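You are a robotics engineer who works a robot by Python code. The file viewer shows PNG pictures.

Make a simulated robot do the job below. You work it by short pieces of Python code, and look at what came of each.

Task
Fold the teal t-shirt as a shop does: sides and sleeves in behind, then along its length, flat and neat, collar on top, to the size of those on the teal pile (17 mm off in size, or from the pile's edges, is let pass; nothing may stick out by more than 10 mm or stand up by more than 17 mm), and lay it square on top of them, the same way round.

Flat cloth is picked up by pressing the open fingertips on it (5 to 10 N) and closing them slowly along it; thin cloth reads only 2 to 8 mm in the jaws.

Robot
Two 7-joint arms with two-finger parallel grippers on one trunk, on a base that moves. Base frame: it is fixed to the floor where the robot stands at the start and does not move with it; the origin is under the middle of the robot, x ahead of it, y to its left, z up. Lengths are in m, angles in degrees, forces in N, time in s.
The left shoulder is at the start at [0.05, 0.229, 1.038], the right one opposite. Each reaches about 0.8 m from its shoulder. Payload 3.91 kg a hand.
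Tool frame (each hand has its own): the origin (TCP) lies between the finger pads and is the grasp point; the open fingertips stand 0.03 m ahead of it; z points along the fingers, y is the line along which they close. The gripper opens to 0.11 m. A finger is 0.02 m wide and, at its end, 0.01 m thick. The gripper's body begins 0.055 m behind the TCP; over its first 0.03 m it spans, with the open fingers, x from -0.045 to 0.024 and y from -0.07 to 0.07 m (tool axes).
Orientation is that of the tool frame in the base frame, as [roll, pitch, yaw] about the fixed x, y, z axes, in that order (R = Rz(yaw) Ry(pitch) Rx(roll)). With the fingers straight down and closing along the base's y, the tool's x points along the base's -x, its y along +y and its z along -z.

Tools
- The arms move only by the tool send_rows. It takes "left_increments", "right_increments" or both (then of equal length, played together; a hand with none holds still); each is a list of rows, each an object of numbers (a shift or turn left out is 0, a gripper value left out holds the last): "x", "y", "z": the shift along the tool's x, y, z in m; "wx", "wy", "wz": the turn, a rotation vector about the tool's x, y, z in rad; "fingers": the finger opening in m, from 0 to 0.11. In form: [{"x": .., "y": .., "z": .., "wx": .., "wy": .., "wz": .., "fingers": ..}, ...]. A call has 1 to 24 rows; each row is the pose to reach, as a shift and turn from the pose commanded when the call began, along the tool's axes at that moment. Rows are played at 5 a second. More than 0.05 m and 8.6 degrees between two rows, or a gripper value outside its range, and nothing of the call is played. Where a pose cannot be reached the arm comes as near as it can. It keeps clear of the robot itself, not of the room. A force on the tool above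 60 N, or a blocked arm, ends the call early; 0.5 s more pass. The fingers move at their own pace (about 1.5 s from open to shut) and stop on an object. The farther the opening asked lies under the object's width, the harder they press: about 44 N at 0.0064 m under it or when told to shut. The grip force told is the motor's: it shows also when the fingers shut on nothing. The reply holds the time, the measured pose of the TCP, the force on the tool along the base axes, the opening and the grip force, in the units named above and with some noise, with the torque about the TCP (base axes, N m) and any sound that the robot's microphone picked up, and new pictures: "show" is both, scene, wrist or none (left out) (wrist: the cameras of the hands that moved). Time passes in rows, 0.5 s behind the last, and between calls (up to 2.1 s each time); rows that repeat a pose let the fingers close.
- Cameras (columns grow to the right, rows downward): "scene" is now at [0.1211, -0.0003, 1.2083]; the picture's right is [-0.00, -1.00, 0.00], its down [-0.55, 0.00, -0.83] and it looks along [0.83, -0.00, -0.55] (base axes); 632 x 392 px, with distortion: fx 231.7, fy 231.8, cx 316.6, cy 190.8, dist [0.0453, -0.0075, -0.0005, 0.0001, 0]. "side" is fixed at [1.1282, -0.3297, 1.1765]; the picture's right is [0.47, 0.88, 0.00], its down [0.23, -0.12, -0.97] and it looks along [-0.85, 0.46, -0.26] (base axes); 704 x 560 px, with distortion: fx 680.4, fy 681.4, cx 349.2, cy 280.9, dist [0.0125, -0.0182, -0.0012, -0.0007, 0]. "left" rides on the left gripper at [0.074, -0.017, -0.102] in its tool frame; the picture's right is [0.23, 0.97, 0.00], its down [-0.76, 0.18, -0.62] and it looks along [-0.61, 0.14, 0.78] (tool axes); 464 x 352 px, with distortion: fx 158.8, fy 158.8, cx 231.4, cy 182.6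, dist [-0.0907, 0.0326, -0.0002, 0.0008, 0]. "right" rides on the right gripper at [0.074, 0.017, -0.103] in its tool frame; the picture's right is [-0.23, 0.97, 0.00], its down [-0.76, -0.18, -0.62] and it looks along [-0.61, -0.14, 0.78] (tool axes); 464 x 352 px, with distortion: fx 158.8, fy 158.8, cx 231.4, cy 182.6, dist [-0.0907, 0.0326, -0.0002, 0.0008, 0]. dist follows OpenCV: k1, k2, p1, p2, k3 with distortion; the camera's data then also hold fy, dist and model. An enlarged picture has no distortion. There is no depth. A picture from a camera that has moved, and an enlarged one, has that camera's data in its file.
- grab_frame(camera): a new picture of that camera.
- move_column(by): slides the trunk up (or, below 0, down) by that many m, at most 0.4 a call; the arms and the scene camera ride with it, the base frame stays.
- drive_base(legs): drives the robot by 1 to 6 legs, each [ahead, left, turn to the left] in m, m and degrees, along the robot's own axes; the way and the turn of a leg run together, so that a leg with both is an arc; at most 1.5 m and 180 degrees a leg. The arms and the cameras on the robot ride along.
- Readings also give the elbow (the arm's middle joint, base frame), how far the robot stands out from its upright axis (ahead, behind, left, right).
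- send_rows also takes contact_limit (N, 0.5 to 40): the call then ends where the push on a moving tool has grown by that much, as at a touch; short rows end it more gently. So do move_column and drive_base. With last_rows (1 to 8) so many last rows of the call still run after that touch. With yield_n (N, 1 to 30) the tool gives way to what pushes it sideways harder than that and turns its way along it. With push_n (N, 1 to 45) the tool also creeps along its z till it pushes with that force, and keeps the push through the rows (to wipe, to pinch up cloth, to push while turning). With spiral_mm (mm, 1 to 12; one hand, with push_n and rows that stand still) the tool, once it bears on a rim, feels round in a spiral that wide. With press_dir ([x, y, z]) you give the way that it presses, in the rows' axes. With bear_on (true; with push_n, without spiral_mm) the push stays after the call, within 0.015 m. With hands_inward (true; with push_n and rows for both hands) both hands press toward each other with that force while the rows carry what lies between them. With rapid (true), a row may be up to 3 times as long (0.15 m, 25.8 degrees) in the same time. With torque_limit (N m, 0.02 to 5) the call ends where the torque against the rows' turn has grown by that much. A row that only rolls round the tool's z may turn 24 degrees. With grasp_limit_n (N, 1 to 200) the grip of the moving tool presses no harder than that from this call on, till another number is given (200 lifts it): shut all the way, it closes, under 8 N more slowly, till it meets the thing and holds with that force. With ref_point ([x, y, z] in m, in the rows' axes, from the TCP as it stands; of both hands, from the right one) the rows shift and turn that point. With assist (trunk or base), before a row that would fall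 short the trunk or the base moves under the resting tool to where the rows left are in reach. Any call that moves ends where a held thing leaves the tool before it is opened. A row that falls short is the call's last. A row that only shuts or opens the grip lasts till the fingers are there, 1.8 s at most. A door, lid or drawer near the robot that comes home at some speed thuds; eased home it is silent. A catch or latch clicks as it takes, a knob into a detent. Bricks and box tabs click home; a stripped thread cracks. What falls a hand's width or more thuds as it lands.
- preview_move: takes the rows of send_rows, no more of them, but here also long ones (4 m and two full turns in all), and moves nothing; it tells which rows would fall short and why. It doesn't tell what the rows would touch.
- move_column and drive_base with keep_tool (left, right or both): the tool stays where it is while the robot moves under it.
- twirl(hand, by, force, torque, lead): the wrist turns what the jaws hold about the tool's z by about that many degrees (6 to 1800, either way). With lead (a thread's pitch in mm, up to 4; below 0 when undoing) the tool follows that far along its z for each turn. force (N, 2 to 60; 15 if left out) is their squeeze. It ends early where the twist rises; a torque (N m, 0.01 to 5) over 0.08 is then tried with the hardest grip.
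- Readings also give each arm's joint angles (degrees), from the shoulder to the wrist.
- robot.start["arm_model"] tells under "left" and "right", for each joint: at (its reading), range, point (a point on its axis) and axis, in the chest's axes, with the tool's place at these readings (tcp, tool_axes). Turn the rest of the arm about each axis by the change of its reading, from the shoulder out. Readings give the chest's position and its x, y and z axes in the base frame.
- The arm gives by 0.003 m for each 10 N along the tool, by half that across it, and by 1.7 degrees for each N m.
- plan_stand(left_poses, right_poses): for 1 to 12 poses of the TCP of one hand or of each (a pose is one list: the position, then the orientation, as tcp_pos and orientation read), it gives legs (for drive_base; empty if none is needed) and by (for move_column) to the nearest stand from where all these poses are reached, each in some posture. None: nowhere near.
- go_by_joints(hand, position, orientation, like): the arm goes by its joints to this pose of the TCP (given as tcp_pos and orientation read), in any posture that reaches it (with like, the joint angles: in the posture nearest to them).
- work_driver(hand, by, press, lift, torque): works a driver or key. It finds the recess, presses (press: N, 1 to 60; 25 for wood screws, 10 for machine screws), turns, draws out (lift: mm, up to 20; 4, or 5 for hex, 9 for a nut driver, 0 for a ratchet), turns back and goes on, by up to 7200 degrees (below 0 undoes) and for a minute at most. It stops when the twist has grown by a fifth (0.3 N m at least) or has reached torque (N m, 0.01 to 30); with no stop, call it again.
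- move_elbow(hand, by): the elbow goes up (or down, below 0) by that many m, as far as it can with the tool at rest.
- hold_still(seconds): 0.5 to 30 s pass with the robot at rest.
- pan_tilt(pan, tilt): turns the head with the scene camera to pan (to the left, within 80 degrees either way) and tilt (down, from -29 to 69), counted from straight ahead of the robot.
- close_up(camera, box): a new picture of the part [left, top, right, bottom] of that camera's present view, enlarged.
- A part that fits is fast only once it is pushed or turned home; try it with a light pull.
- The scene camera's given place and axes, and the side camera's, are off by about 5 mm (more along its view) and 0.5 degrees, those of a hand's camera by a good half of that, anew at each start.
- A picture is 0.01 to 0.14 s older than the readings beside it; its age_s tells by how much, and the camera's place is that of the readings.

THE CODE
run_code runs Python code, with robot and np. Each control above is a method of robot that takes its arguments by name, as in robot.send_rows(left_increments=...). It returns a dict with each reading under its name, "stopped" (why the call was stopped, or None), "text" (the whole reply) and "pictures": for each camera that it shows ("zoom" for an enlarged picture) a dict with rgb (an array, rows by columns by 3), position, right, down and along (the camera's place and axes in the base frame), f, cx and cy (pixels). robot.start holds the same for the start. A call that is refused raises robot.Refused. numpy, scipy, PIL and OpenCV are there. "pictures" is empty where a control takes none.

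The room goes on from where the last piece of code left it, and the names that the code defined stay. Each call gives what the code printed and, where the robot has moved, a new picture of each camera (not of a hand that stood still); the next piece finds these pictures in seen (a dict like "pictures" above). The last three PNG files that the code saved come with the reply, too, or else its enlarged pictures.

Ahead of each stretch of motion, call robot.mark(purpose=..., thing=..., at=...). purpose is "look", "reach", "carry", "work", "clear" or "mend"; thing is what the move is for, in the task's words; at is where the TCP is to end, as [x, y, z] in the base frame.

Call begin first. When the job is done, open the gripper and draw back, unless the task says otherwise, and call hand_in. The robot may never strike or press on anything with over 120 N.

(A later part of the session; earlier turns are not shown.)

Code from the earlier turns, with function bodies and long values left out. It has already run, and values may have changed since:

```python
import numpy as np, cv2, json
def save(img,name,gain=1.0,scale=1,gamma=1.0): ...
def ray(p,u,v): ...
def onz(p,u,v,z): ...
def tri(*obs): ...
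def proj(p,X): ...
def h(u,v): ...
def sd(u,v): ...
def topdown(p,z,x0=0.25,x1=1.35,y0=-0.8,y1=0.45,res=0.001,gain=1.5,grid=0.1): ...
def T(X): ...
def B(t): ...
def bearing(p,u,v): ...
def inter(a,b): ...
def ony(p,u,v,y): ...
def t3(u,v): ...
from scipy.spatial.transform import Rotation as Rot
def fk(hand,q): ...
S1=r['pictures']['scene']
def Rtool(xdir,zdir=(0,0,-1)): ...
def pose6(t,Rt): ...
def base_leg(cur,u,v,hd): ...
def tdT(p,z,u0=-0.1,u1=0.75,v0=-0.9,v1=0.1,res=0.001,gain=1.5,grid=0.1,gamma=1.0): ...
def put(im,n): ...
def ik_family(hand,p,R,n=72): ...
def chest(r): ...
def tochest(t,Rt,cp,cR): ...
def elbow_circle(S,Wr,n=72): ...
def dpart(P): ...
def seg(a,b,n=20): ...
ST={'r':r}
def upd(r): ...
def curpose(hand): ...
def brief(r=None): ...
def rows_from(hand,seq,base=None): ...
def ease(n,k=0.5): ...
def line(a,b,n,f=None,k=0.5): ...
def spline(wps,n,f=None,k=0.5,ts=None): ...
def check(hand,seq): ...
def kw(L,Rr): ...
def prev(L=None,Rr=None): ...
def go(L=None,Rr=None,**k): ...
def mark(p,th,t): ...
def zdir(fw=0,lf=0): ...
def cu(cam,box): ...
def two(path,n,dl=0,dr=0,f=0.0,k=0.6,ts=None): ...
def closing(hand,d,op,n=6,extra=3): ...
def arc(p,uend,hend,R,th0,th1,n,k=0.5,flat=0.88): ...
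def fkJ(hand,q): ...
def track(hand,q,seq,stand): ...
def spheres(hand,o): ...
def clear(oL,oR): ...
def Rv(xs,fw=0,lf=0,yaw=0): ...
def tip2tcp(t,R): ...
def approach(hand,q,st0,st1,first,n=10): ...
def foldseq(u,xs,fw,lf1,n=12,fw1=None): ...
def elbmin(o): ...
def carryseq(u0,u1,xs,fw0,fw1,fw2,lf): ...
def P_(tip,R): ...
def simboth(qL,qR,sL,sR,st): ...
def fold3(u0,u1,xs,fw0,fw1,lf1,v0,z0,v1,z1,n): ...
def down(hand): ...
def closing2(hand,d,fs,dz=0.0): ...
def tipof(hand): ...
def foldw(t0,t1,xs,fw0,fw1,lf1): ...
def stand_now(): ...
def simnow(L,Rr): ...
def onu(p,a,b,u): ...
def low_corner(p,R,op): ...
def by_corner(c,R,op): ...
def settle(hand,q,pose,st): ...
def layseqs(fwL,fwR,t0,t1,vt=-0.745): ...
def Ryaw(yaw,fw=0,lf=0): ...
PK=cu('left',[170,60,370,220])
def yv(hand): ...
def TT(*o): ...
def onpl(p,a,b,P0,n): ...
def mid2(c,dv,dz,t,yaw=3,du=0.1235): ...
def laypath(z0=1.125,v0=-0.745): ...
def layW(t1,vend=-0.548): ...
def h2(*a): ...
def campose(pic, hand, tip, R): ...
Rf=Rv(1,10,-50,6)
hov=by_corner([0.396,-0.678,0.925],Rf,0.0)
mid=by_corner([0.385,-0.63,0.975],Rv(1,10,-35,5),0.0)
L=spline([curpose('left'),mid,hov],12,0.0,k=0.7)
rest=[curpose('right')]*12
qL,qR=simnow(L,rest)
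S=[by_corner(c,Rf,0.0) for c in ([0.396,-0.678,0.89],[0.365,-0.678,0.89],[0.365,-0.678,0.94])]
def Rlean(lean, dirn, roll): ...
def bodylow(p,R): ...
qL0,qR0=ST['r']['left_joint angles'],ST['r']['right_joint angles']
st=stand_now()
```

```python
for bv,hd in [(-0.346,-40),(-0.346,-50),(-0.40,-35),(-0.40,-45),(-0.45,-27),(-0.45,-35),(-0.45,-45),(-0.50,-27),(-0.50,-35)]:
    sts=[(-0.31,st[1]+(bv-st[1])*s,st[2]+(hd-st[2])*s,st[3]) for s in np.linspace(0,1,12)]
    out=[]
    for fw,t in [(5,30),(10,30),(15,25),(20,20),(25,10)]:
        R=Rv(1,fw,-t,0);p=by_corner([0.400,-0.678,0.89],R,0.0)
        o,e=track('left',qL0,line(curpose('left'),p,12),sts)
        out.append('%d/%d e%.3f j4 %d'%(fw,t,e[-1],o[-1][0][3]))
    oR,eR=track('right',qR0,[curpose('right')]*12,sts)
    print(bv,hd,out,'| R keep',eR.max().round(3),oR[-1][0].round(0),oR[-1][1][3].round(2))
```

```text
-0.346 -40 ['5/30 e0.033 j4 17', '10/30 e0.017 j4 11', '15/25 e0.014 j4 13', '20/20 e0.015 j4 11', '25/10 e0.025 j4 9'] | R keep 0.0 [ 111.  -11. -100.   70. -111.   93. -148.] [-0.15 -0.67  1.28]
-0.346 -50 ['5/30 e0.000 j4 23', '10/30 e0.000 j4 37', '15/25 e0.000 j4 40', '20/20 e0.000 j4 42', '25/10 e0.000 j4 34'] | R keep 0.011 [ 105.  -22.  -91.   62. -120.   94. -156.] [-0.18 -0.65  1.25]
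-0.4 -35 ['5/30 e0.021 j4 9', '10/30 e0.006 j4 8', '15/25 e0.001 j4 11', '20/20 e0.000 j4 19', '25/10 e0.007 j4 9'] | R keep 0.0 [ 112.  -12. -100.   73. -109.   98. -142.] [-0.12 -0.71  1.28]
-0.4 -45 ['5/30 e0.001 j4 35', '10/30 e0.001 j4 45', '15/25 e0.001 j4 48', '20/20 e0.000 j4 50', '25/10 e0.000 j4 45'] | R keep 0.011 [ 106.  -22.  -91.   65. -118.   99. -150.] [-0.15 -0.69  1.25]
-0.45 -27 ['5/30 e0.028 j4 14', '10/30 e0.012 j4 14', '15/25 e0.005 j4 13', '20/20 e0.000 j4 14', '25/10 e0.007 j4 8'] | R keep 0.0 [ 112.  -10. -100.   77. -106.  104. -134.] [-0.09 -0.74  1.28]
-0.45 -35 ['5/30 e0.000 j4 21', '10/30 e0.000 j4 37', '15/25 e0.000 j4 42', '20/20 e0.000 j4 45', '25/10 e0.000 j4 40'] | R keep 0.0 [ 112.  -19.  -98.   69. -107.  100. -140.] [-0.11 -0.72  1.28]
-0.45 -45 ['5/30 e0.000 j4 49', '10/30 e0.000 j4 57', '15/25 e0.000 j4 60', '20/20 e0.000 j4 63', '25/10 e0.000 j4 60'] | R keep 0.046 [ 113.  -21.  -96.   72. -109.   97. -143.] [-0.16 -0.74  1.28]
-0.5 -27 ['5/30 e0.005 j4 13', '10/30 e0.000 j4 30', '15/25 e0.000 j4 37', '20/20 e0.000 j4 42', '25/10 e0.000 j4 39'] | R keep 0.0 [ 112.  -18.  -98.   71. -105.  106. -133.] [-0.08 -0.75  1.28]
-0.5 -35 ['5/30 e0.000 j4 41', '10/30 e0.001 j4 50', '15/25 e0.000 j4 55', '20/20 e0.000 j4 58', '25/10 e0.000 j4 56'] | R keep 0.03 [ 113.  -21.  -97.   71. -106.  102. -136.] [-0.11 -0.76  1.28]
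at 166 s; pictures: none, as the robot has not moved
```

```python
for bv,hd in [(-0.41,-41),(-0.42,-40),(-0.43,-39)]:
    print(bv,hd)
    sts=[(-0.312,st[1]+(bv-st[1])*s,st[2]+(hd-st[2])*s,st[3]) for s in np.linspace(0,1,10)]
    qL,qR=simboth(qL0,qR0,[curpose('left')]*10,[curpose('right')]*10,sts)
    Rf=Rv(1,10,-28,3);p=by_corner([0.396,-0.678,0.925],Rf,0.0);p2=by_corner([0.398,-0.678,0.888],Rf,0.0);p3=by_corner([0.362,-0.678,0.888],Rf,0.0)
    qL,qR=simboth(qL,qR,line(curpose('left'),p,10)+[p2],[curpose('right')]*11,sts[-1])
    qL,qR=simboth(qL,qR,[p3],[curpose('right')],sts[-1]);print(bodylow(*p3).round(3))
r=ST['r'];print({k:v for k,v in r.items() if 'base' in k})
```

```text
-0.41 -41
err 0.0 0.0 {'arms': 0.087, 'part': 0.16, 'wall': 0.063, 'table': 0.206, 'chest': 0.093}
  qL [ 99.  54. -92.  85. -93.  88.  75.] elb [ 0.18 -0.22  1.2 ]  qR [ 112.  -21.  -98.   65. -109.   96. -146.] elb [-0.14 -0.69  1.27]
err 0.001 0.0 {'arms': 0.076, 'part': 0.166, 'wall': 0.087, 'table': 0.048, 'chest': 0.093}
  qL [ 80.  27. -85.  39. -88.  54.  55.] elb [ 0.17 -0.36  1.12]  qR [ 112.  -21.  -98.   65. -109.   96. -146.] elb [-0.14 -0.69  1.27]
err 0.0 0.0 {'arms': 0.08, 'part': 0.269, 'wall': 0.087, 'table': 0.048, 'chest': 0.093}
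  qL [ 80.  33. -88.  55. -93.  53.  68.] elb [ 0.18 -0.33  1.13]  qR [ 112.  -21.  -98.   65. -109.   96. -146.] elb [-0.14 -0.69  1.27]
[ 0.308 -0.591  0.928]
-0.42 -40
err 0.0 0.0 {'arms': 0.087, 'part': 0.161, 'wall': 0.063, 'table': 0.206, 'chest': 0.093}
  qL [ 99.  54. -92.  85. -93.  88.  75.] elb [ 0.18 -0.22  1.2 ]  qR [ 112.  -21.  -98.   65. -109.   96. -145.] elb [-0.14 -0.7   1.27]
err 0.001 0.0 {'arms': 0.075, 'part': 0.167, 'wall': 0.081, 'table': 0.048, 'chest': 0.093}
  qL [ 80.  27. -85.  40. -88.  55.  55.] elb [ 0.17 -0.36  1.12]  qR [ 112.  -21.  -98.   65. -109.   96. -145.] elb [-0.14 -0.7   1.27]
err 0.0 0.0 {'arms': 0.079, 'part': 0.269, 'wall': 0.081, 'table': 0.048, 'chest': 0.093}
  qL [ 80.  33. -88.  56. -93.  53.  68.] elb [ 0.18 -0.33  1.13]  qR [ 112.  -21.  -98.   65. -109.   96. -145.] elb [-0.14 -0.7   1.27]
[ 0.308 -0.591  0.928]
-0.43 -39
err 0.0 0.0 {'arms': 0.087, 'part': 0.163, 'wall': 0.063, 'table': 0.206, 'chest': 0.092}
  qL [ 99.  54. -92.  85. -93.  88.  74.] elb [ 0.17 -0.22  1.2 ]  qR [ 112.  -22.  -98.   65. -109.   97. -144.] elb [-0.13 -0.7   1.27]
err 0.001 0.0 {'arms': 0.075, 'part': 0.169, 'wall': 0.075, 'table': 0.048, 'chest': 0.092}
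  qL [ 80.  27. -85.  41. -88.  55.  55.] elb [ 0.17 -0.36  1.12]  qR [ 112.  -22.  -98.   65. -109.   97. -144.] elb [-0.13 -0.7   1.27]
err 0.0 0.0 {'arms': 0.078, 'part': 0.27, 'wall': 0.075, 'table': 0.048, 'chest': 0.092}
  qL [ 80.  33. -88.  57. -93.  53.  67.] elb [ 0.17 -0.33  1.13]  qR [ 112.  -22.  -98.   65. -109.   97. -144.] elb [-0.13 -0.7   1.27]
[ 0.308 -0.591  0.928]
{}
at 166 s; pictures: none, as the robot has not moved
```

```python
leg=base_leg(ST['r']['robot x, y, heading'],-0.316,-0.418,-39.5);print(leg)
Rf=Rv(1,10,-28,3)
mark('mend','far edge of the folded teal t-shirt',by_corner([0.396,-0.678,0.925],Rf,0.0)[0])
r=upd(robot.drive_base(legs=[leg],keep_tool='both'));brief(r)
Zl=cu('left',[130,40,400,240]);Zs=cu('scene',[170,60,370,190])
put(np.hstack([tdT(Zl,0.90,0.16,0.46,-0.80,-0.47,0.0005,1.4,0.05),tdT(Zs,0.91,0.16,0.46,-0.80,-0.47,0.0005,2,0.05)]),'a.png')
```

```text
[0.02896506426803059, -0.0663896387571135, -12.7]
t 168.4 stopped None base [-0.315 -0.419] -39.5 chest z 1.1736 out [0.6, 0.3, 0.52, 0.3]
  left [ 0.324  -0.5149  1.0497] z [ 0.18 -0.07 -0.98] x [0.98 0.07 0.17] F [0.3 0.  0.4] gap 0.026 0.1 elb [ 0.17  -0.226  1.206] [99.2, 52.2, -92.5, 82.6, -93.2, 87.9, 73.6]
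  right [ 0.1596 -0.6226  1.1214] z [ 0.34 -0.63 -0.7 ] x [-0.94 -0.23 -0.25] F [-1.  -1.1 -0.7] gap 0.0239 0.1 elb [-0.141 -0.691  1.274] [111.7, -22.2, -99.2, 62.4, -108.2, 95.5, -145.9]
at 168 s; pictures: scene, side, a.png
```

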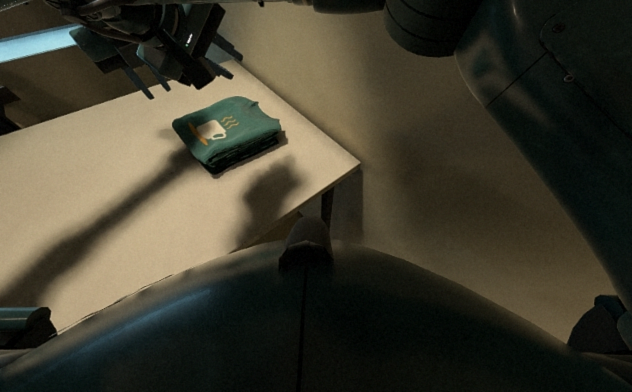

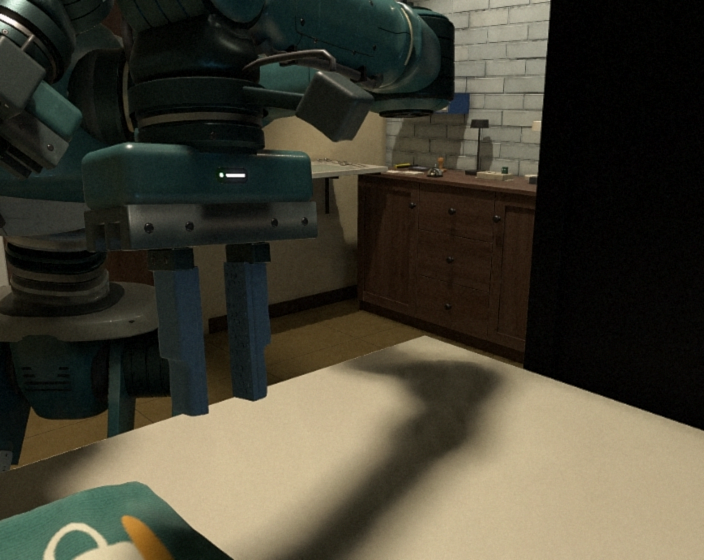

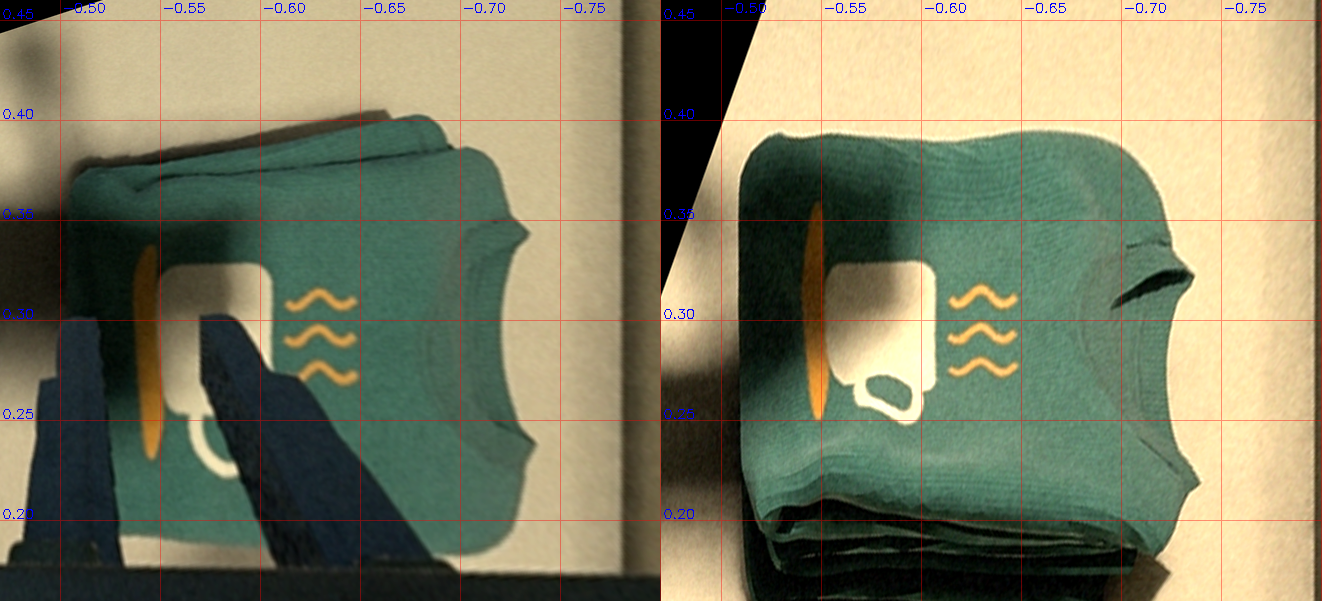

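```python
A2=dict(l=Zl,s=Zs)
hov=by_corner([0.400,-0.672,0.922],Rf,0.0)
mid=by_corner([0.385,-0.625,0.965],Rv(1,10,-20,3),0.0)
L=spline([curpose('left'),mid,hov],10,0.0,k=0.7)
qL,qR=simnow(L,[curpose('right')]*10)
r=go(L)
Zl=cu('left',[140,70,340,220]);Zr=cu('right',[240,60,440,210])
save(Zl['rgb'],'a.png',gain=1.5,scale=2);save(Zr['rgb'],'b.png',gain=1.6,scale=2)
put(tdT(Zl,0.896,0.32,0.44,-0.76,-0.56,0.0002,1.5,0.02),'c.png')
print(T(Zl['position']))
```

```text
err 0.001 0.0 {'arms': 0.072, 'part': 0.172, 'wall': 0.087, 'table': 0.082, 'chest': 0.091}
  qL [ 83.  27. -85.  39. -87.  58.  54.] elb [ 0.16 -0.36  1.14]  qR [ 112.  -22.  -99.   62. -108.   96. -146.] elb [-0.14 -0.69  1.27]
t 170.8 stopped None base [-0.315 -0.419] -39.5 chest z 1.1736 out [0.74, 0.3, 0.41, 0.3]
  left [ 0.4041 -0.6662  0.9537] z [ 0.19 -0.45 -0.87] x [0.98 0.13 0.15] F [0.2 0.5 0.6] gap 0.0 32.7 elb [ 0.161 -0.363  1.139] [82.5, 26.9, -83.4, 37.9, -87.4, 58.7, 53.1]
  right [ 0.1596 -0.6229  1.1214] z [ 0.34 -0.63 -0.7 ] x [-0.94 -0.23 -0.25] F [-0.9 -0.9 -0.6] gap 0.0239 0.0 elb [-0.141 -0.691  1.274] [111.8, -22.1, -99.2, 62.4, -108.2, 95.5, -145.9]
  > left joints allow a turn about the tool's z of: [220.0, -120.0]
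[ 0.45605072 -0.59562906  1.0471    ]
at 171 s; pictures: scene, left, side, a.png, b.png, c.png
```

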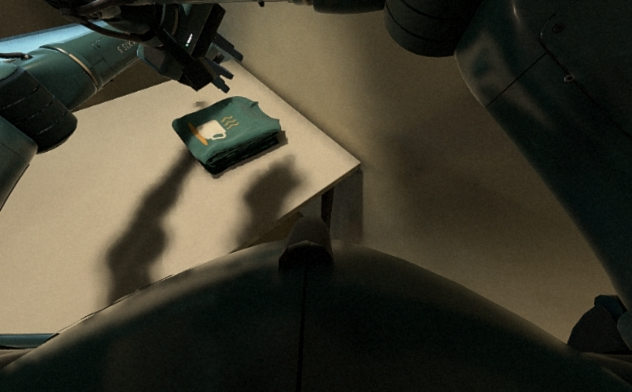

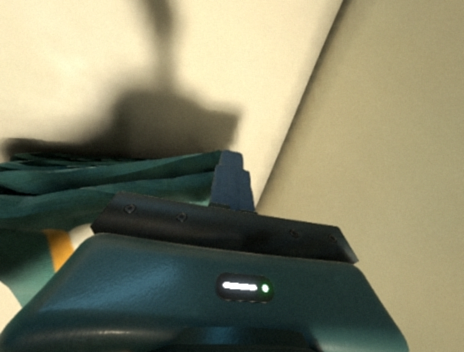

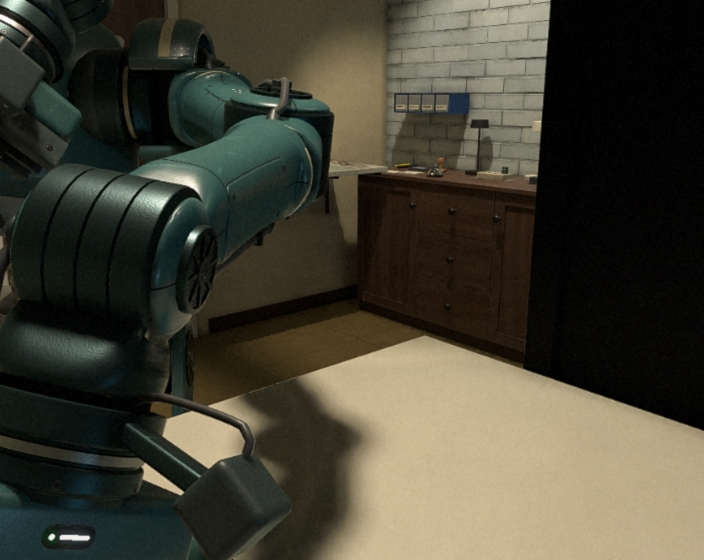

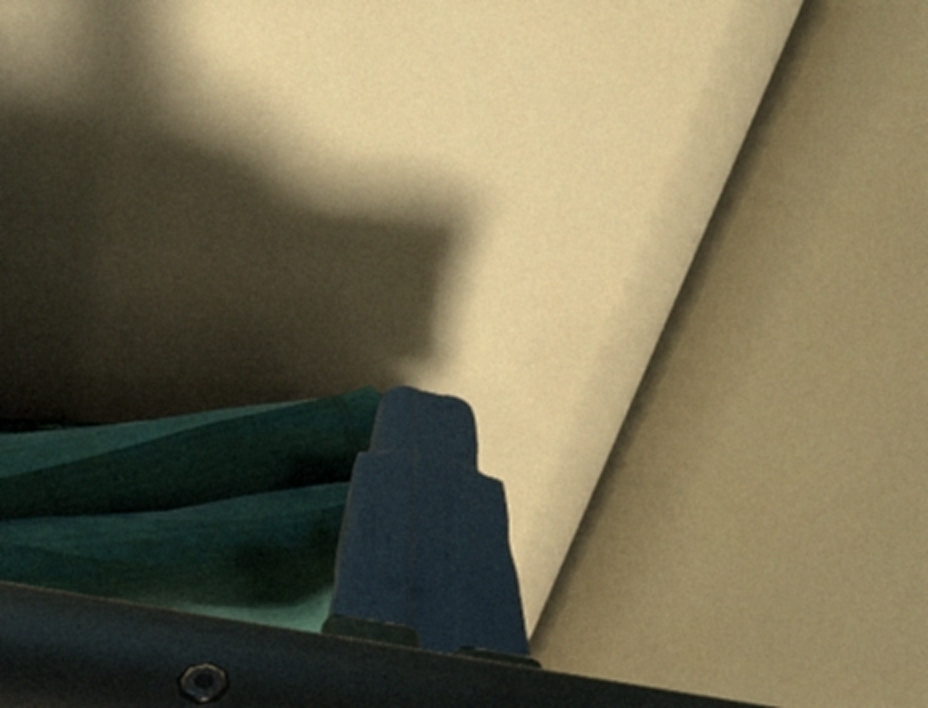

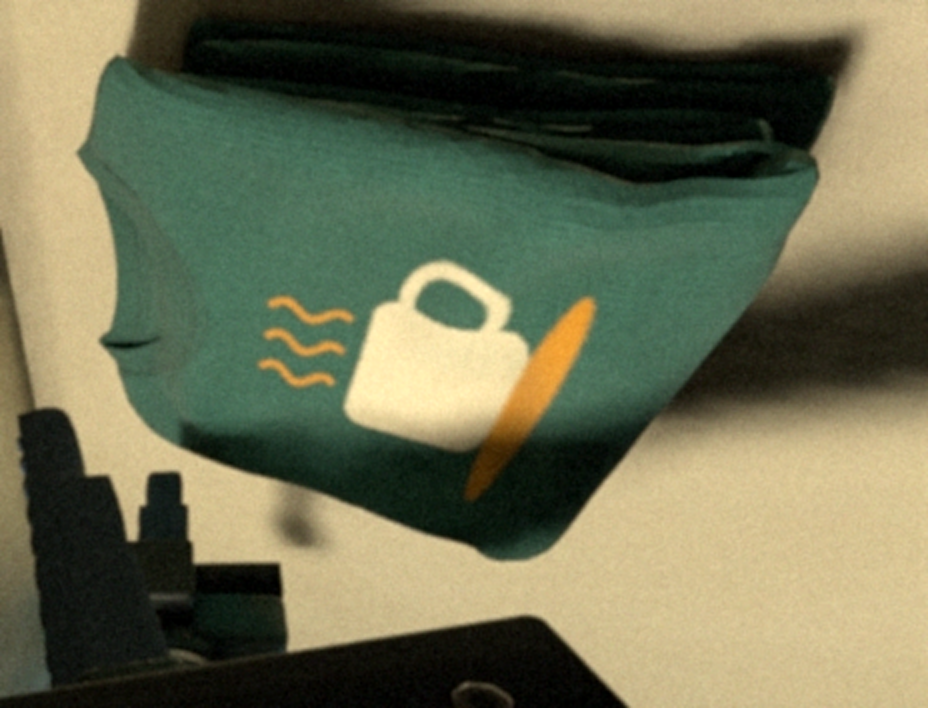

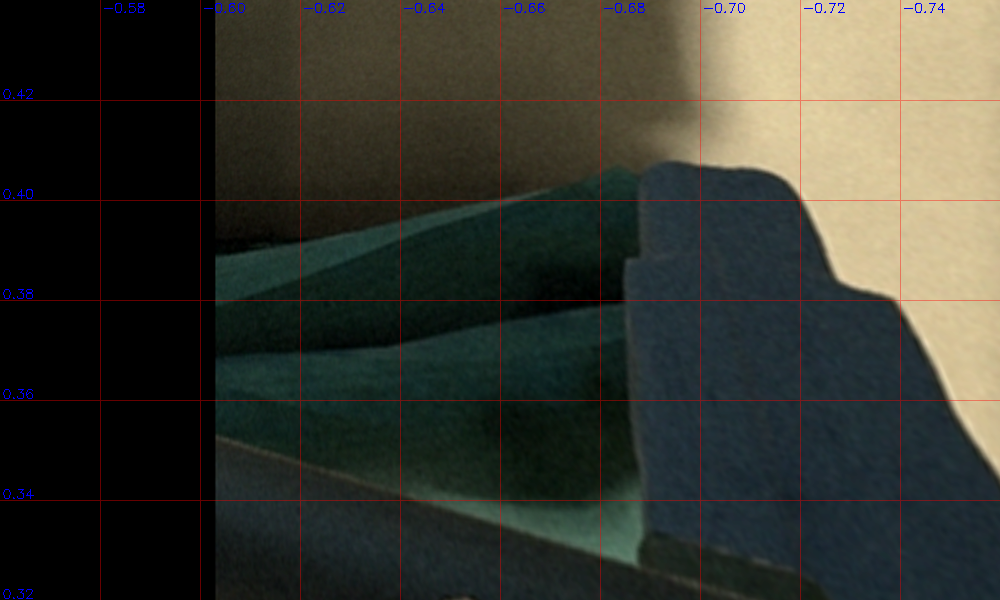

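```python
W=[curpose('left'),by_corner([0.393,-0.672,0.903],Rf,0.0),by_corner([0.387,-0.672,0.893],Rf,0.0),by_corner([0.385,-0.672,0.882],Rf,0.0)]
L=spline(W,14,0.0,k=0.0,ts=[0,0.35,0.62,1])
r=go(L,contact_limit=2.0)
print(low_corner(*curpose('left'),0.0).round(4))
Zl=cu('left',[140,90,320,220]);Zr=cu('right',[240,60,440,210])
save(Zl['rgb'],'a.png',gain=1.8,scale=2);save(Zr['rgb'],'b.png',gain=1.6,scale=2)
```

```text
t 173.1 stopped stopped in row 9 (left hand): the force on the tool changed by as much as was asked; the commanded pose now lies on the row's line, as far along as the tool got base [-0.315 -0.419] -39.5 chest z 1.1736 out [0.73, 0.3, 0.42, 0.3]
  left [ 0.3944 -0.6655  0.9306] z [ 0.2  -0.45 -0.87] x [0.98 0.13 0.16] F [ 0.9 -0.2  1.7] gap 0.0 32.8 elb [ 0.163 -0.351  1.128] [80.2, 28.9, -84.4, 42.9, -89.0, 55.3, 56.4]
  right [ 0.1595 -0.6228  1.1215] z [ 0.34 -0.63 -0.7 ] x [-0.94 -0.23 -0.25] F [-1.  -1.  -0.4] gap 0.0239 0.0 elb [-0.141 -0.691  1.274] [111.7, -22.1, -99.2, 62.4, -108.2, 95.5, -145.9]
  > left joints allow a turn about the tool's z of: [230.0, -110.0]
  > stopped in row 9 (left hand): the force on the tool changed by as much as was asked; the commanded pose now lies on the row's line, as far along as the tool got
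[ 0.3903 -0.6716  0.8983]
at 173 s; pictures: scene, left, side, a.png, b.png
```

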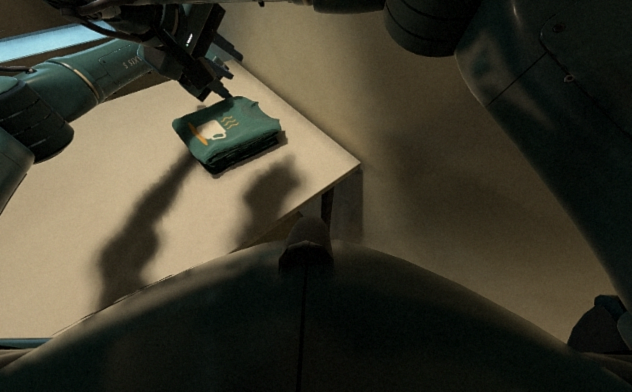

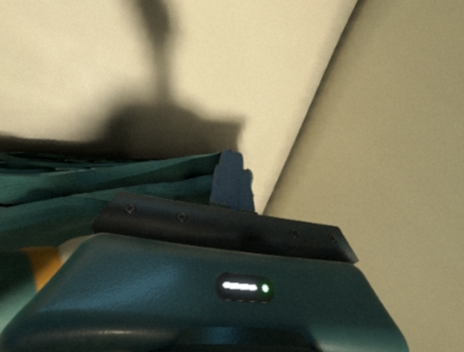

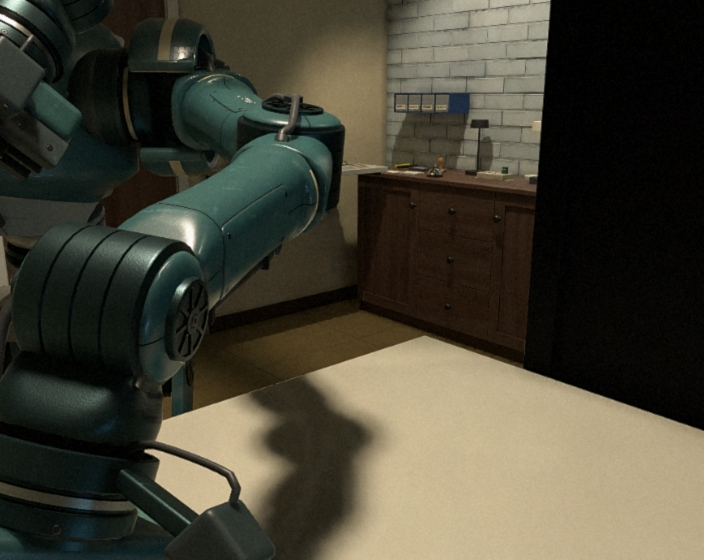

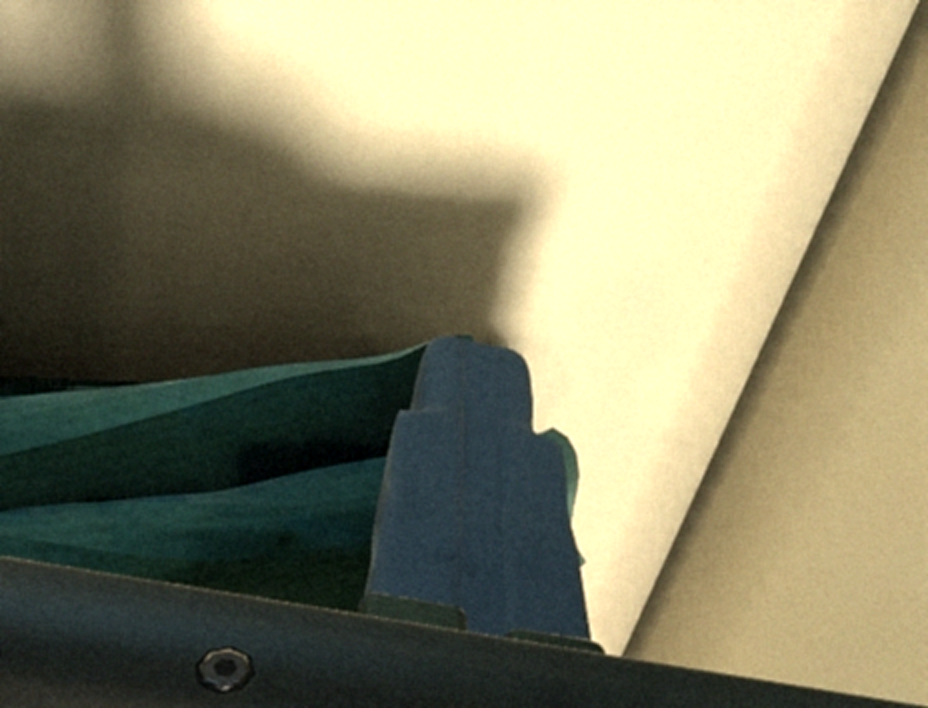

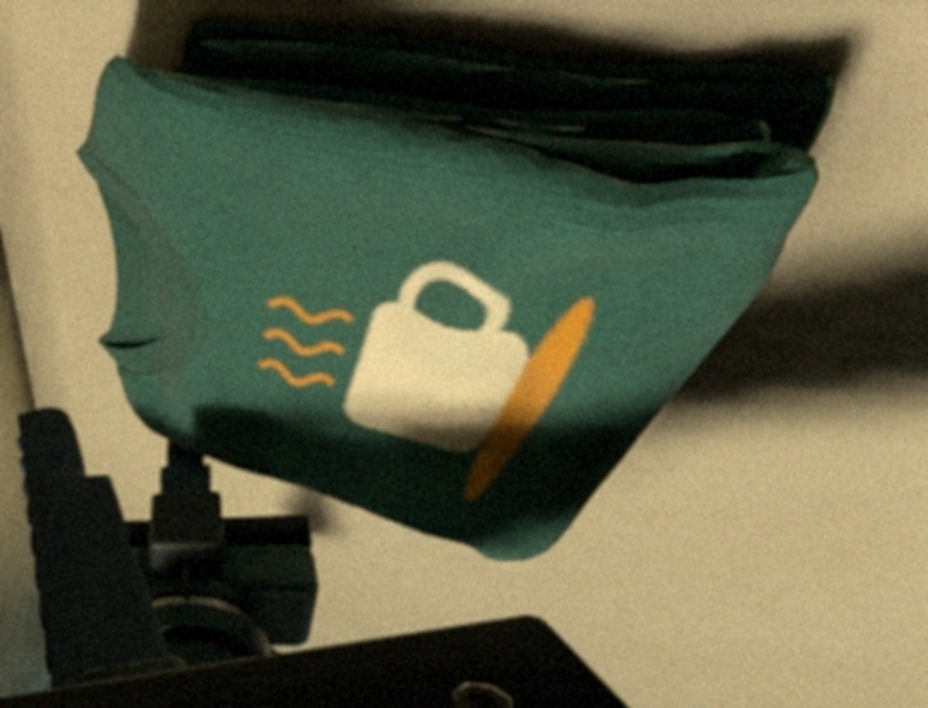

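```python
p,R=curpose('left')
L=[(p,R,0.0)]*2+line((p,R),(p+[-0.016,0,0],R),7,0.0,k=0.2)
r=go(L,push_n=3.0,press_dir=down('left'))
print(low_corner(*curpose('left'),0.0).round(4))
Zl=cu('left',[120,90,320,220]);Zr=cu('right',[240,60,440,210])
save(Zl['rgb'],'a.png',gain=1.8,scale=2);save(Zr['rgb'],'b.png',gain=1.6,scale=2)
put(tdT(Zl,0.893,0.32,0.44,-0.76,-0.56,0.0002,1.8,0.02),'c.png')
```

```text
t 175.2 stopped None base [-0.315 -0.419] -39.5 chest z 1.1736 out [0.72, 0.3, 0.43, 0.3]
  left [ 0.378  -0.6655  0.9299] z [ 0.2  -0.45 -0.87] x [0.98 0.13 0.16] F [ 1.5 -0.   2.5] gap 0.0 32.7 elb [ 0.167 -0.335  1.128] [80.2, 31.8, -85.8, 50.6, -91.4, 54.5, 62.3]
  right [ 0.1595 -0.6227  1.1215] z [ 0.34 -0.63 -0.7 ] x [-0.94 -0.23 -0.25] F [-1.  -0.8 -0.5] gap 0.0239 0.0 elb [-0.141 -0.691  1.274] [111.7, -22.1, -99.2, 62.4, -108.2, 95.5, -145.9]
  > left joints allow a turn about the tool's z of: [230.0, -110.0]
[ 0.3739 -0.6716  0.8976]
at 175 s; pictures: scene, left, side, a.png, b.png, c.png
```

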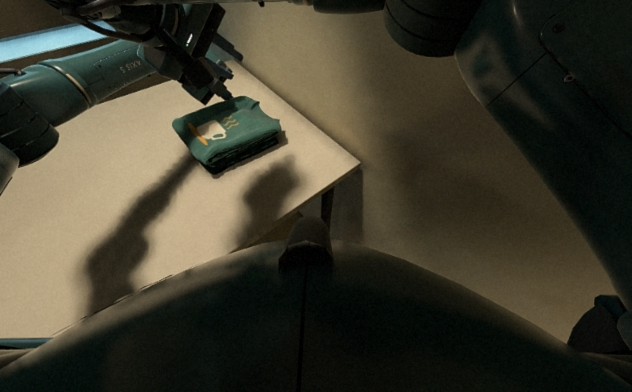

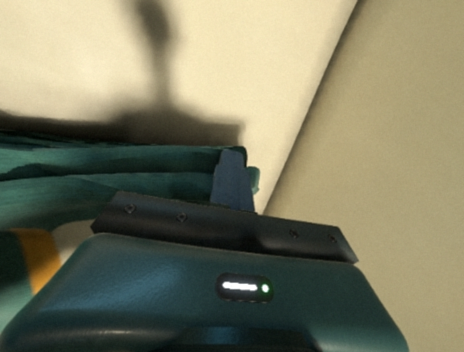

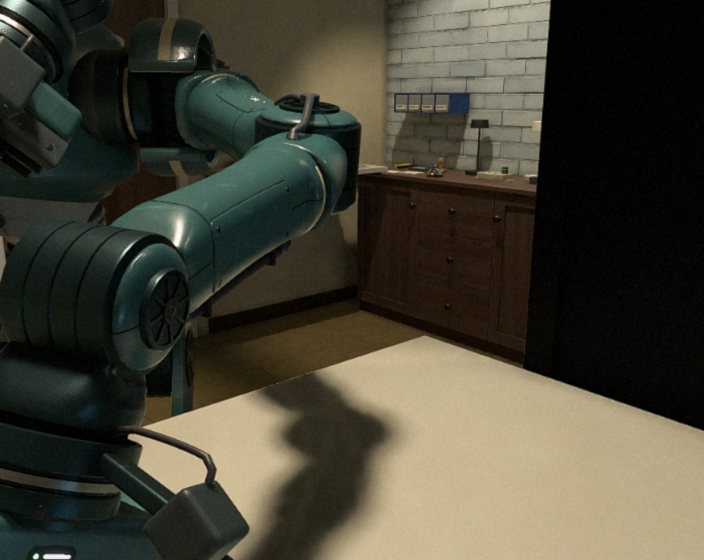

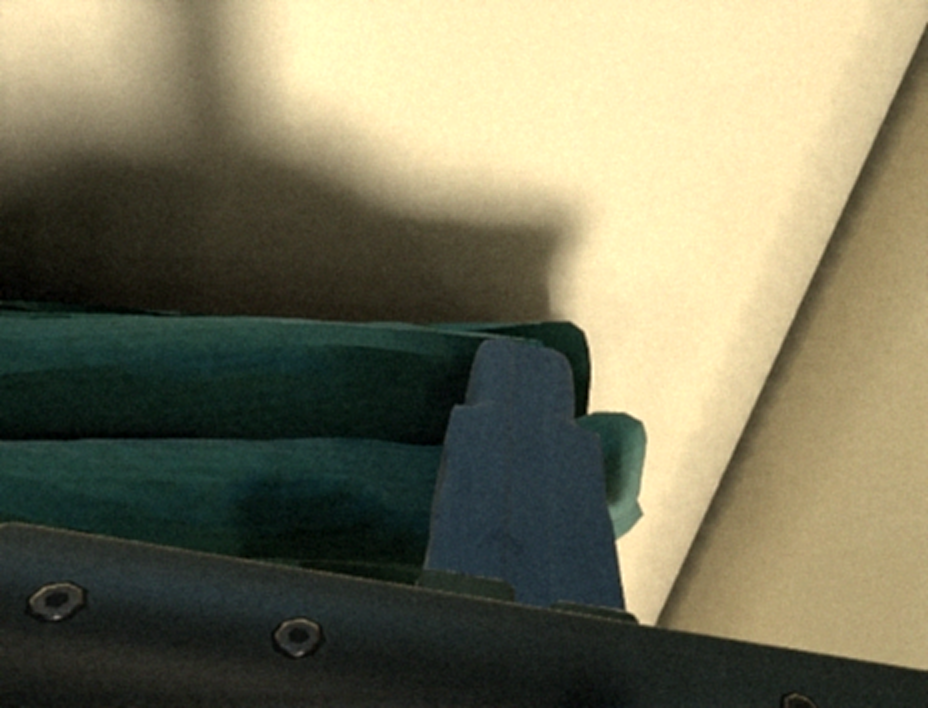

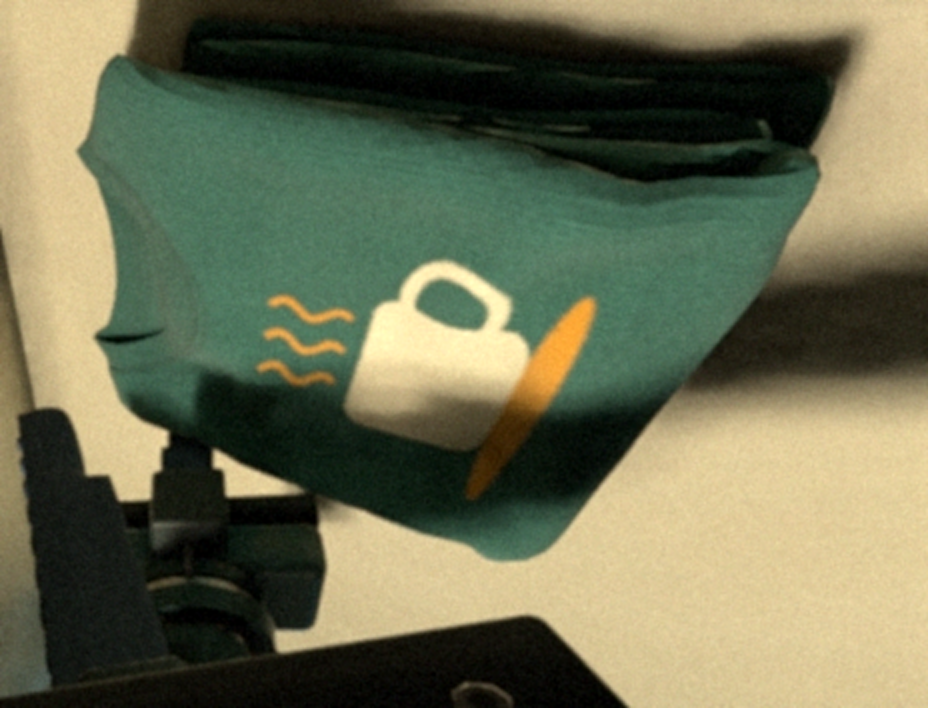

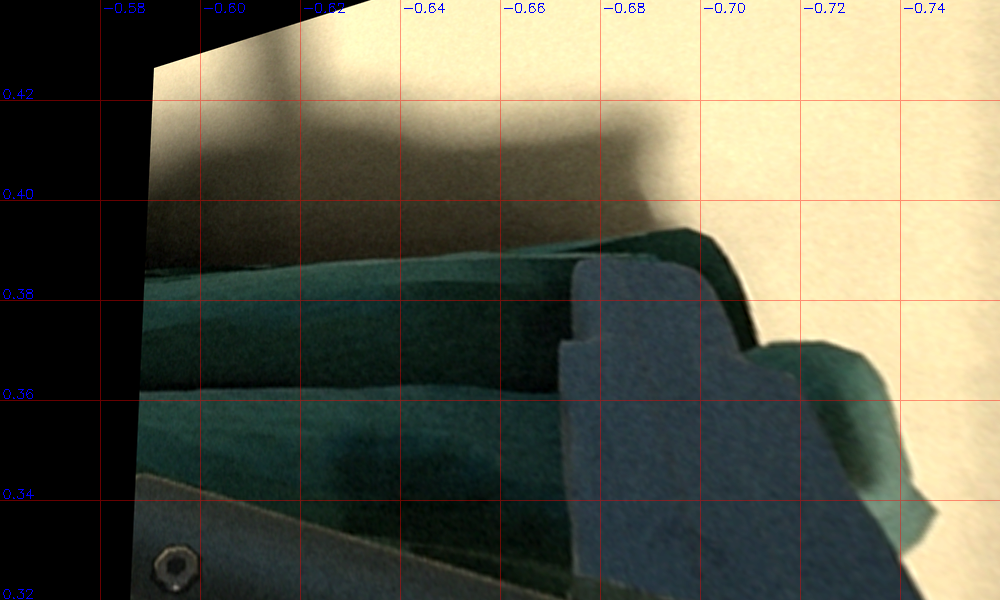

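```python
p,R=curpose('left')
L=line((p,R),(p+[-0.005,0,0],R),3,0.0,k=0.0)
r=go(L,push_n=3.0,press_dir=down('left'))
p,R=curpose('left')
end=P_([0.335,-0.66,0.975],Rv(1,12,-18,3))
L=spline([(p,R),(p+[0.002,0,0.012],R),(p+[0.002,0,0.035],R),end],10,0.0,k=0.5,ts=[0,0.3,0.55,1])
qL,qR=simnow(L,[curpose('right')]*10)
r=go(L)
Zl=cu('left',[60,60,340,240]);Zr=cu('right',[240,60,440,210]);Zs=cu('scene',[160,80,300,185])
save(Zs['rgb'],'a.png',gain=2.2,scale=2);save(Zr['rgb'],'b.png',gain=1.8,scale=2)
put(tdT(Zl,0.90,0.28,0.44,-0.78,-0.50,0.0003,1.6,0.02),'c.png')
print(T(Zl['position']))
```

```text
t 176.2 stopped None base [-0.315 -0.419] -39.5 chest z 1.1736 out [0.71, 0.3, 0.44, 0.3]
  left [ 0.3729 -0.6657  0.9301] z [ 0.2  -0.45 -0.87] x [0.98 0.13 0.16] F [1.6 0.5 2.5] gap 0.0 32.3 elb [ 0.168 -0.331  1.129] [80.2, 32.6, -86.1, 52.7, -92.0, 54.2, 64.0]
  right [ 0.1595 -0.6227  1.1216] z [ 0.34 -0.63 -0.7 ] x [-0.94 -0.23 -0.25] F [-0.9 -0.8 -0.4] gap 0.0239 0.0 elb [-0.141 -0.691  1.274] [111.8, -22.1, -99.2, 62.4, -108.2, 95.5, -145.9]
  > left joints allow a turn about the tool's z of: [230.0, -100.0]
err 0.001 0.0 {'arms': 0.048, 'part': 0.256, 'wall': 0.086, 'table': 0.059, 'chest': 0.091}
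  qL [ 91.  36. -91.  68. -97.  70.  78.] elb [ 0.17 -0.32  1.18]  qR [ 111.  -22.  -99.   62. -109.   96. -146.] elb [-0.14 -0.69  1.27]
t 178.8 stopped None base [-0.315 -0.419] -39.5 chest z 1.1736 out [0.68, 0.3, 0.45, 0.3]
  left [ 0.3283 -0.651   1.0022] z [ 0.22 -0.29 -0.93] x [0.97 0.12 0.2 ] F [-0.1  0.2  0.8] gap 0.0 33.4 elb [ 0.173 -0.317  1.176] [90.5, 35.8, -89.9, 67.9, -97.1, 70.1, 78.3]
  right [ 0.1596 -0.6228  1.1214] z [ 0.34 -0.63 -0.7 ] x [-0.94 -0.23 -0.25] F [-1.  -1.  -0.7] gap 0.0239 0.0 elb [-0.141 -0.691  1.274] [111.8, -22.1, -99.2, 62.4, -108.2, 95.5, -145.9]
  > left joints allow a turn about the tool's z of: [250.0, -90.0]
[ 0.37672941 -0.59613791  1.1071    ]
at 179 s; pictures: scene, left, side, a.png, b.png, c.png
```

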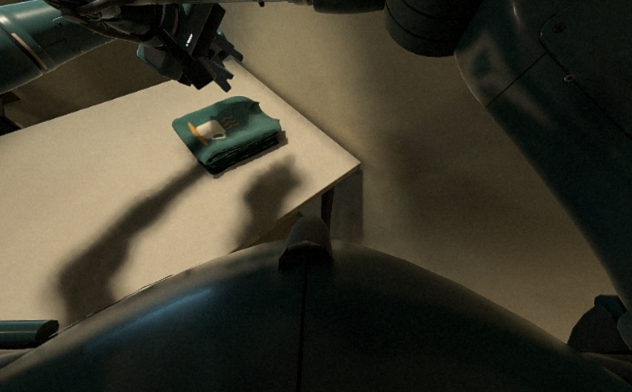

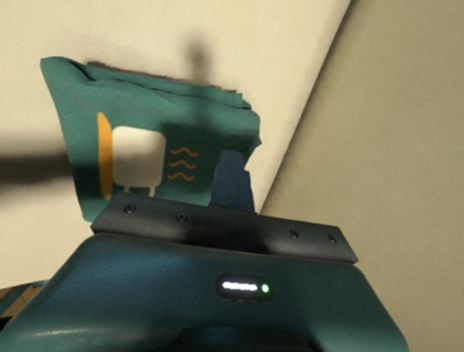

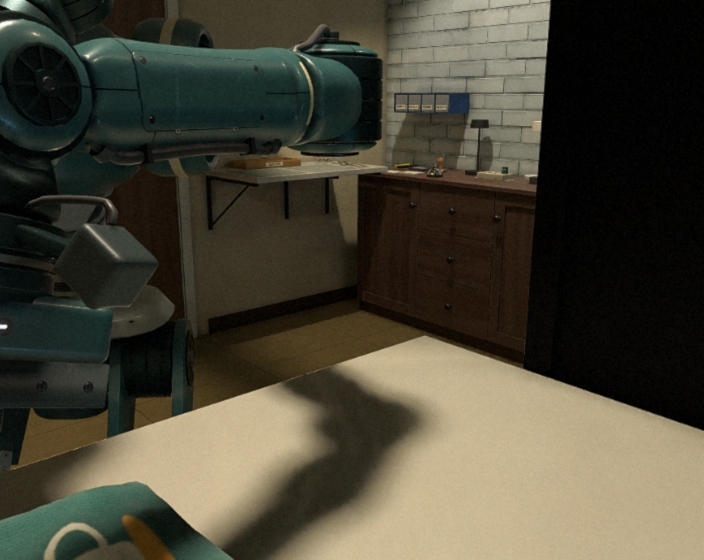

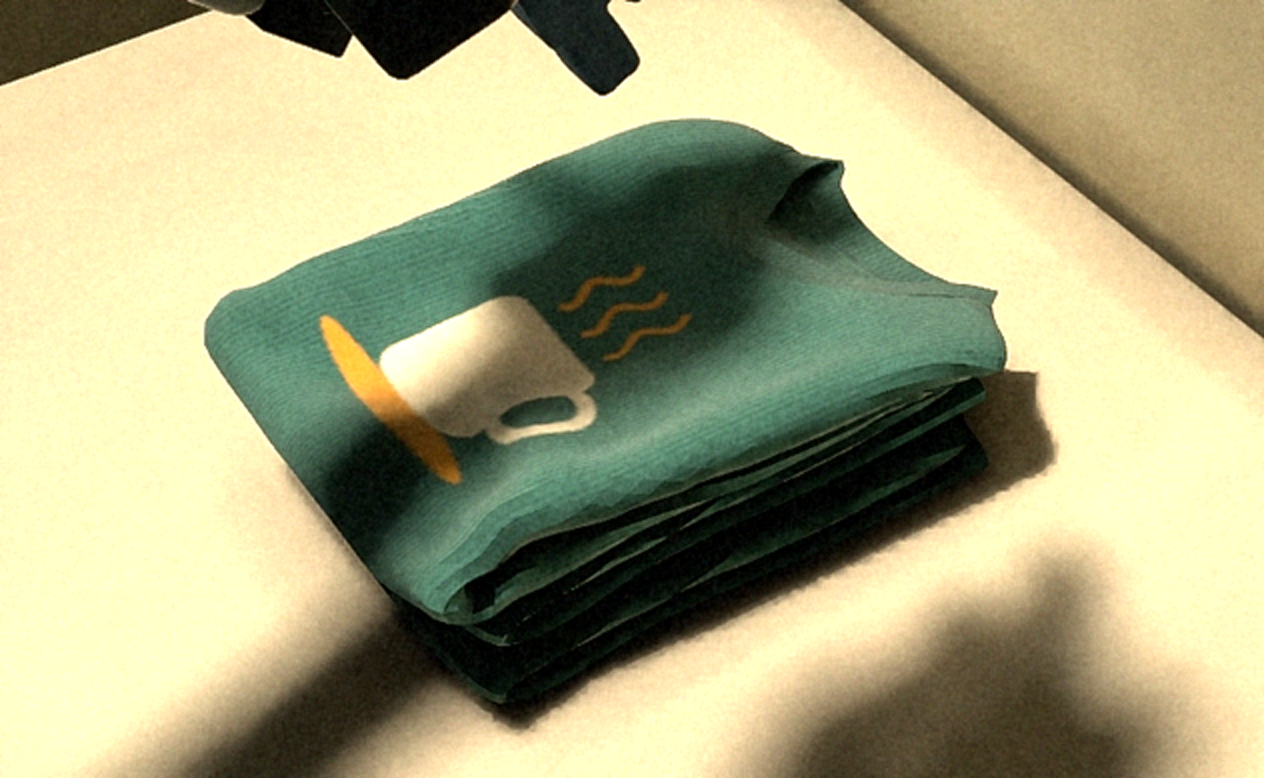

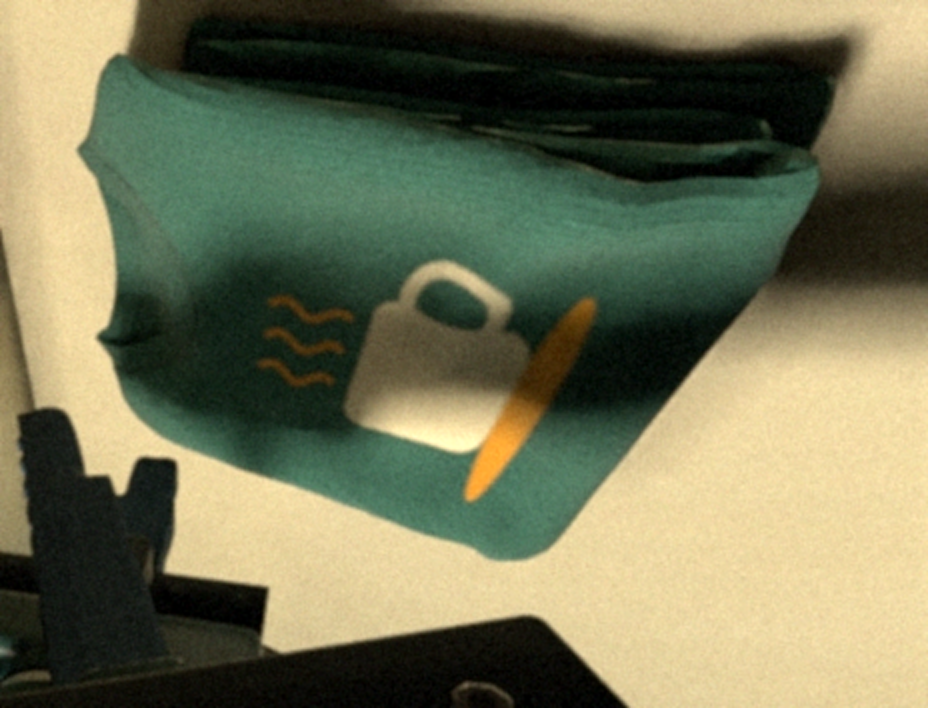

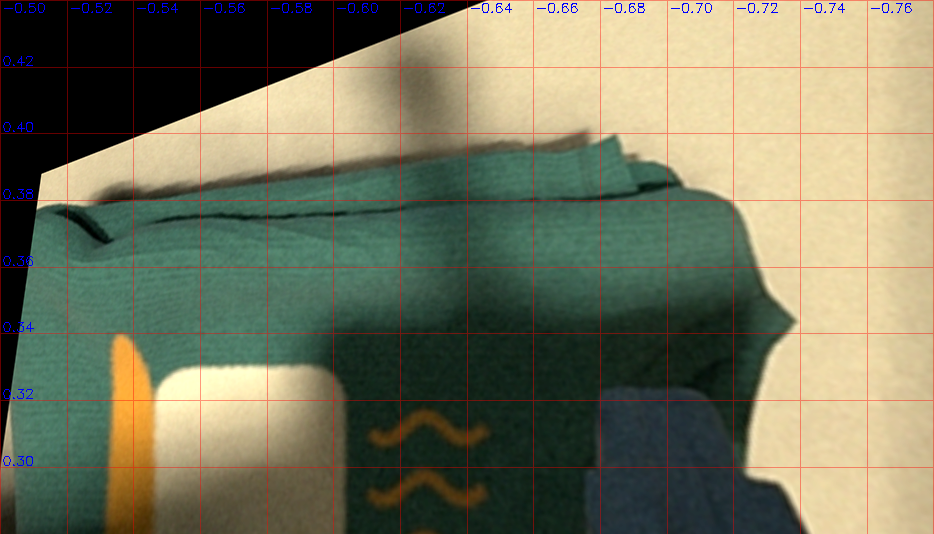

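```python
def face(c,R):
    # pose whose fingertips' far side-edge centre (toward +u) is at c
    s=np.sign(R[0,0]);return (np.array(c,float)-R@[s*0.01,0,0.03],R)
for fw,t in [(8,0),(12,0),(15,0)]:
    Rn=Rv(-1,fw,t,0)
    hov=face([0.172,-0.672,0.905],Rn)
    Rr=spline([curpose('right'),P_([0.15,-0.665,1.0],Rv(-1,fw+4,-15,0)),hov],16,0.05,k=0.7)
    qL,qR=simnow([curpose('left')]*16,Rr)
    _=simboth(qL,qR,[curpose('left')]*2,[face([0.203,-0.672,0.893],Rn),face([0.203,-0.672,0.874],Rn)],stand_now())
    prev(None,Rr)
```

```text
err 0.0 0.0 {'arms': 0.05, 'part': 0.256, 'wall': 0.001, 'table': 0.132, 'chest': 0.093}
  qL [ 91.  36. -90.  68. -97.  70.  78.] elb [ 0.17 -0.32  1.18]  qR [  85.   -9.  -93.   53.  -95.   78. -157.] elb [-0.15 -0.77  1.15]
err 0.0 0.0 {'arms': 0.059, 'part': 0.256, 'wall': 0.057, 'table': 0.081, 'chest': 0.102}
  qL [ 91.  36. -90.  68. -97.  70.  78.] elb [ 0.17 -0.32  1.18]  qR [  81.  -19.  -94.   32.  -95.   75. -167.] elb [-0.13 -0.72  1.13]
[(np.float64(0.0168), np.float64(4.8))] every row is in reach
err 0.0 0.001 {'arms': 0.05, 'part': 0.256, 'wall': -0.013, 'table': 0.13, 'chest': 0.093}
  qL [ 91.  36. -90.  68. -97.  70.  78.] elb [ 0.17 -0.32  1.18]  qR [  85.   -6.  -94.   60.  -98.   74. -153.] elb [-0.16 -0.78  1.15]
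err 0.0 0.0 {'arms': 0.07, 'part': 0.256, 'wall': 0.031, 'table': 0.081, 'chest': 0.115}
  qL [ 91.  36. -90.  68. -97.  70.  78.] elb [ 0.17 -0.32  1.18]  qR [  81.  -14.  -94.   43.  -98.   71. -162.] elb [-0.14 -0.74  1.13]
[(np.float64(0.0169), np.float64(4.6))] every row is in reach
err 0.0 0.001 {'arms': 0.05, 'part': 0.256, 'wall': -0.023, 'table': 0.128, 'chest': 0.094}
  qL [ 91.  36. -90.  68. -97.  70.  78.] elb [ 0.17 -0.32  1.18]  qR [  85.   -3.  -94.   64. -100.   71. -150.] elb [-0.17 -0.8   1.15]
err 0.0 0.0 {'arms': 0.077, 'part': 0.256, 'wall': 0.017, 'table': 0.081, 'chest': 0.123}
  qL [ 91.  36. -90.  68. -97.  70.  78.] elb [ 0.17 -0.32  1.18]  qR [  81.  -11.  -95.   49. -100.   68. -158.] elb [-0.15 -0.76  1.13]
[(np.float64(0.017), np.float64(4.6))] every row is in reach
at 179 s; pictures: scene, side
```

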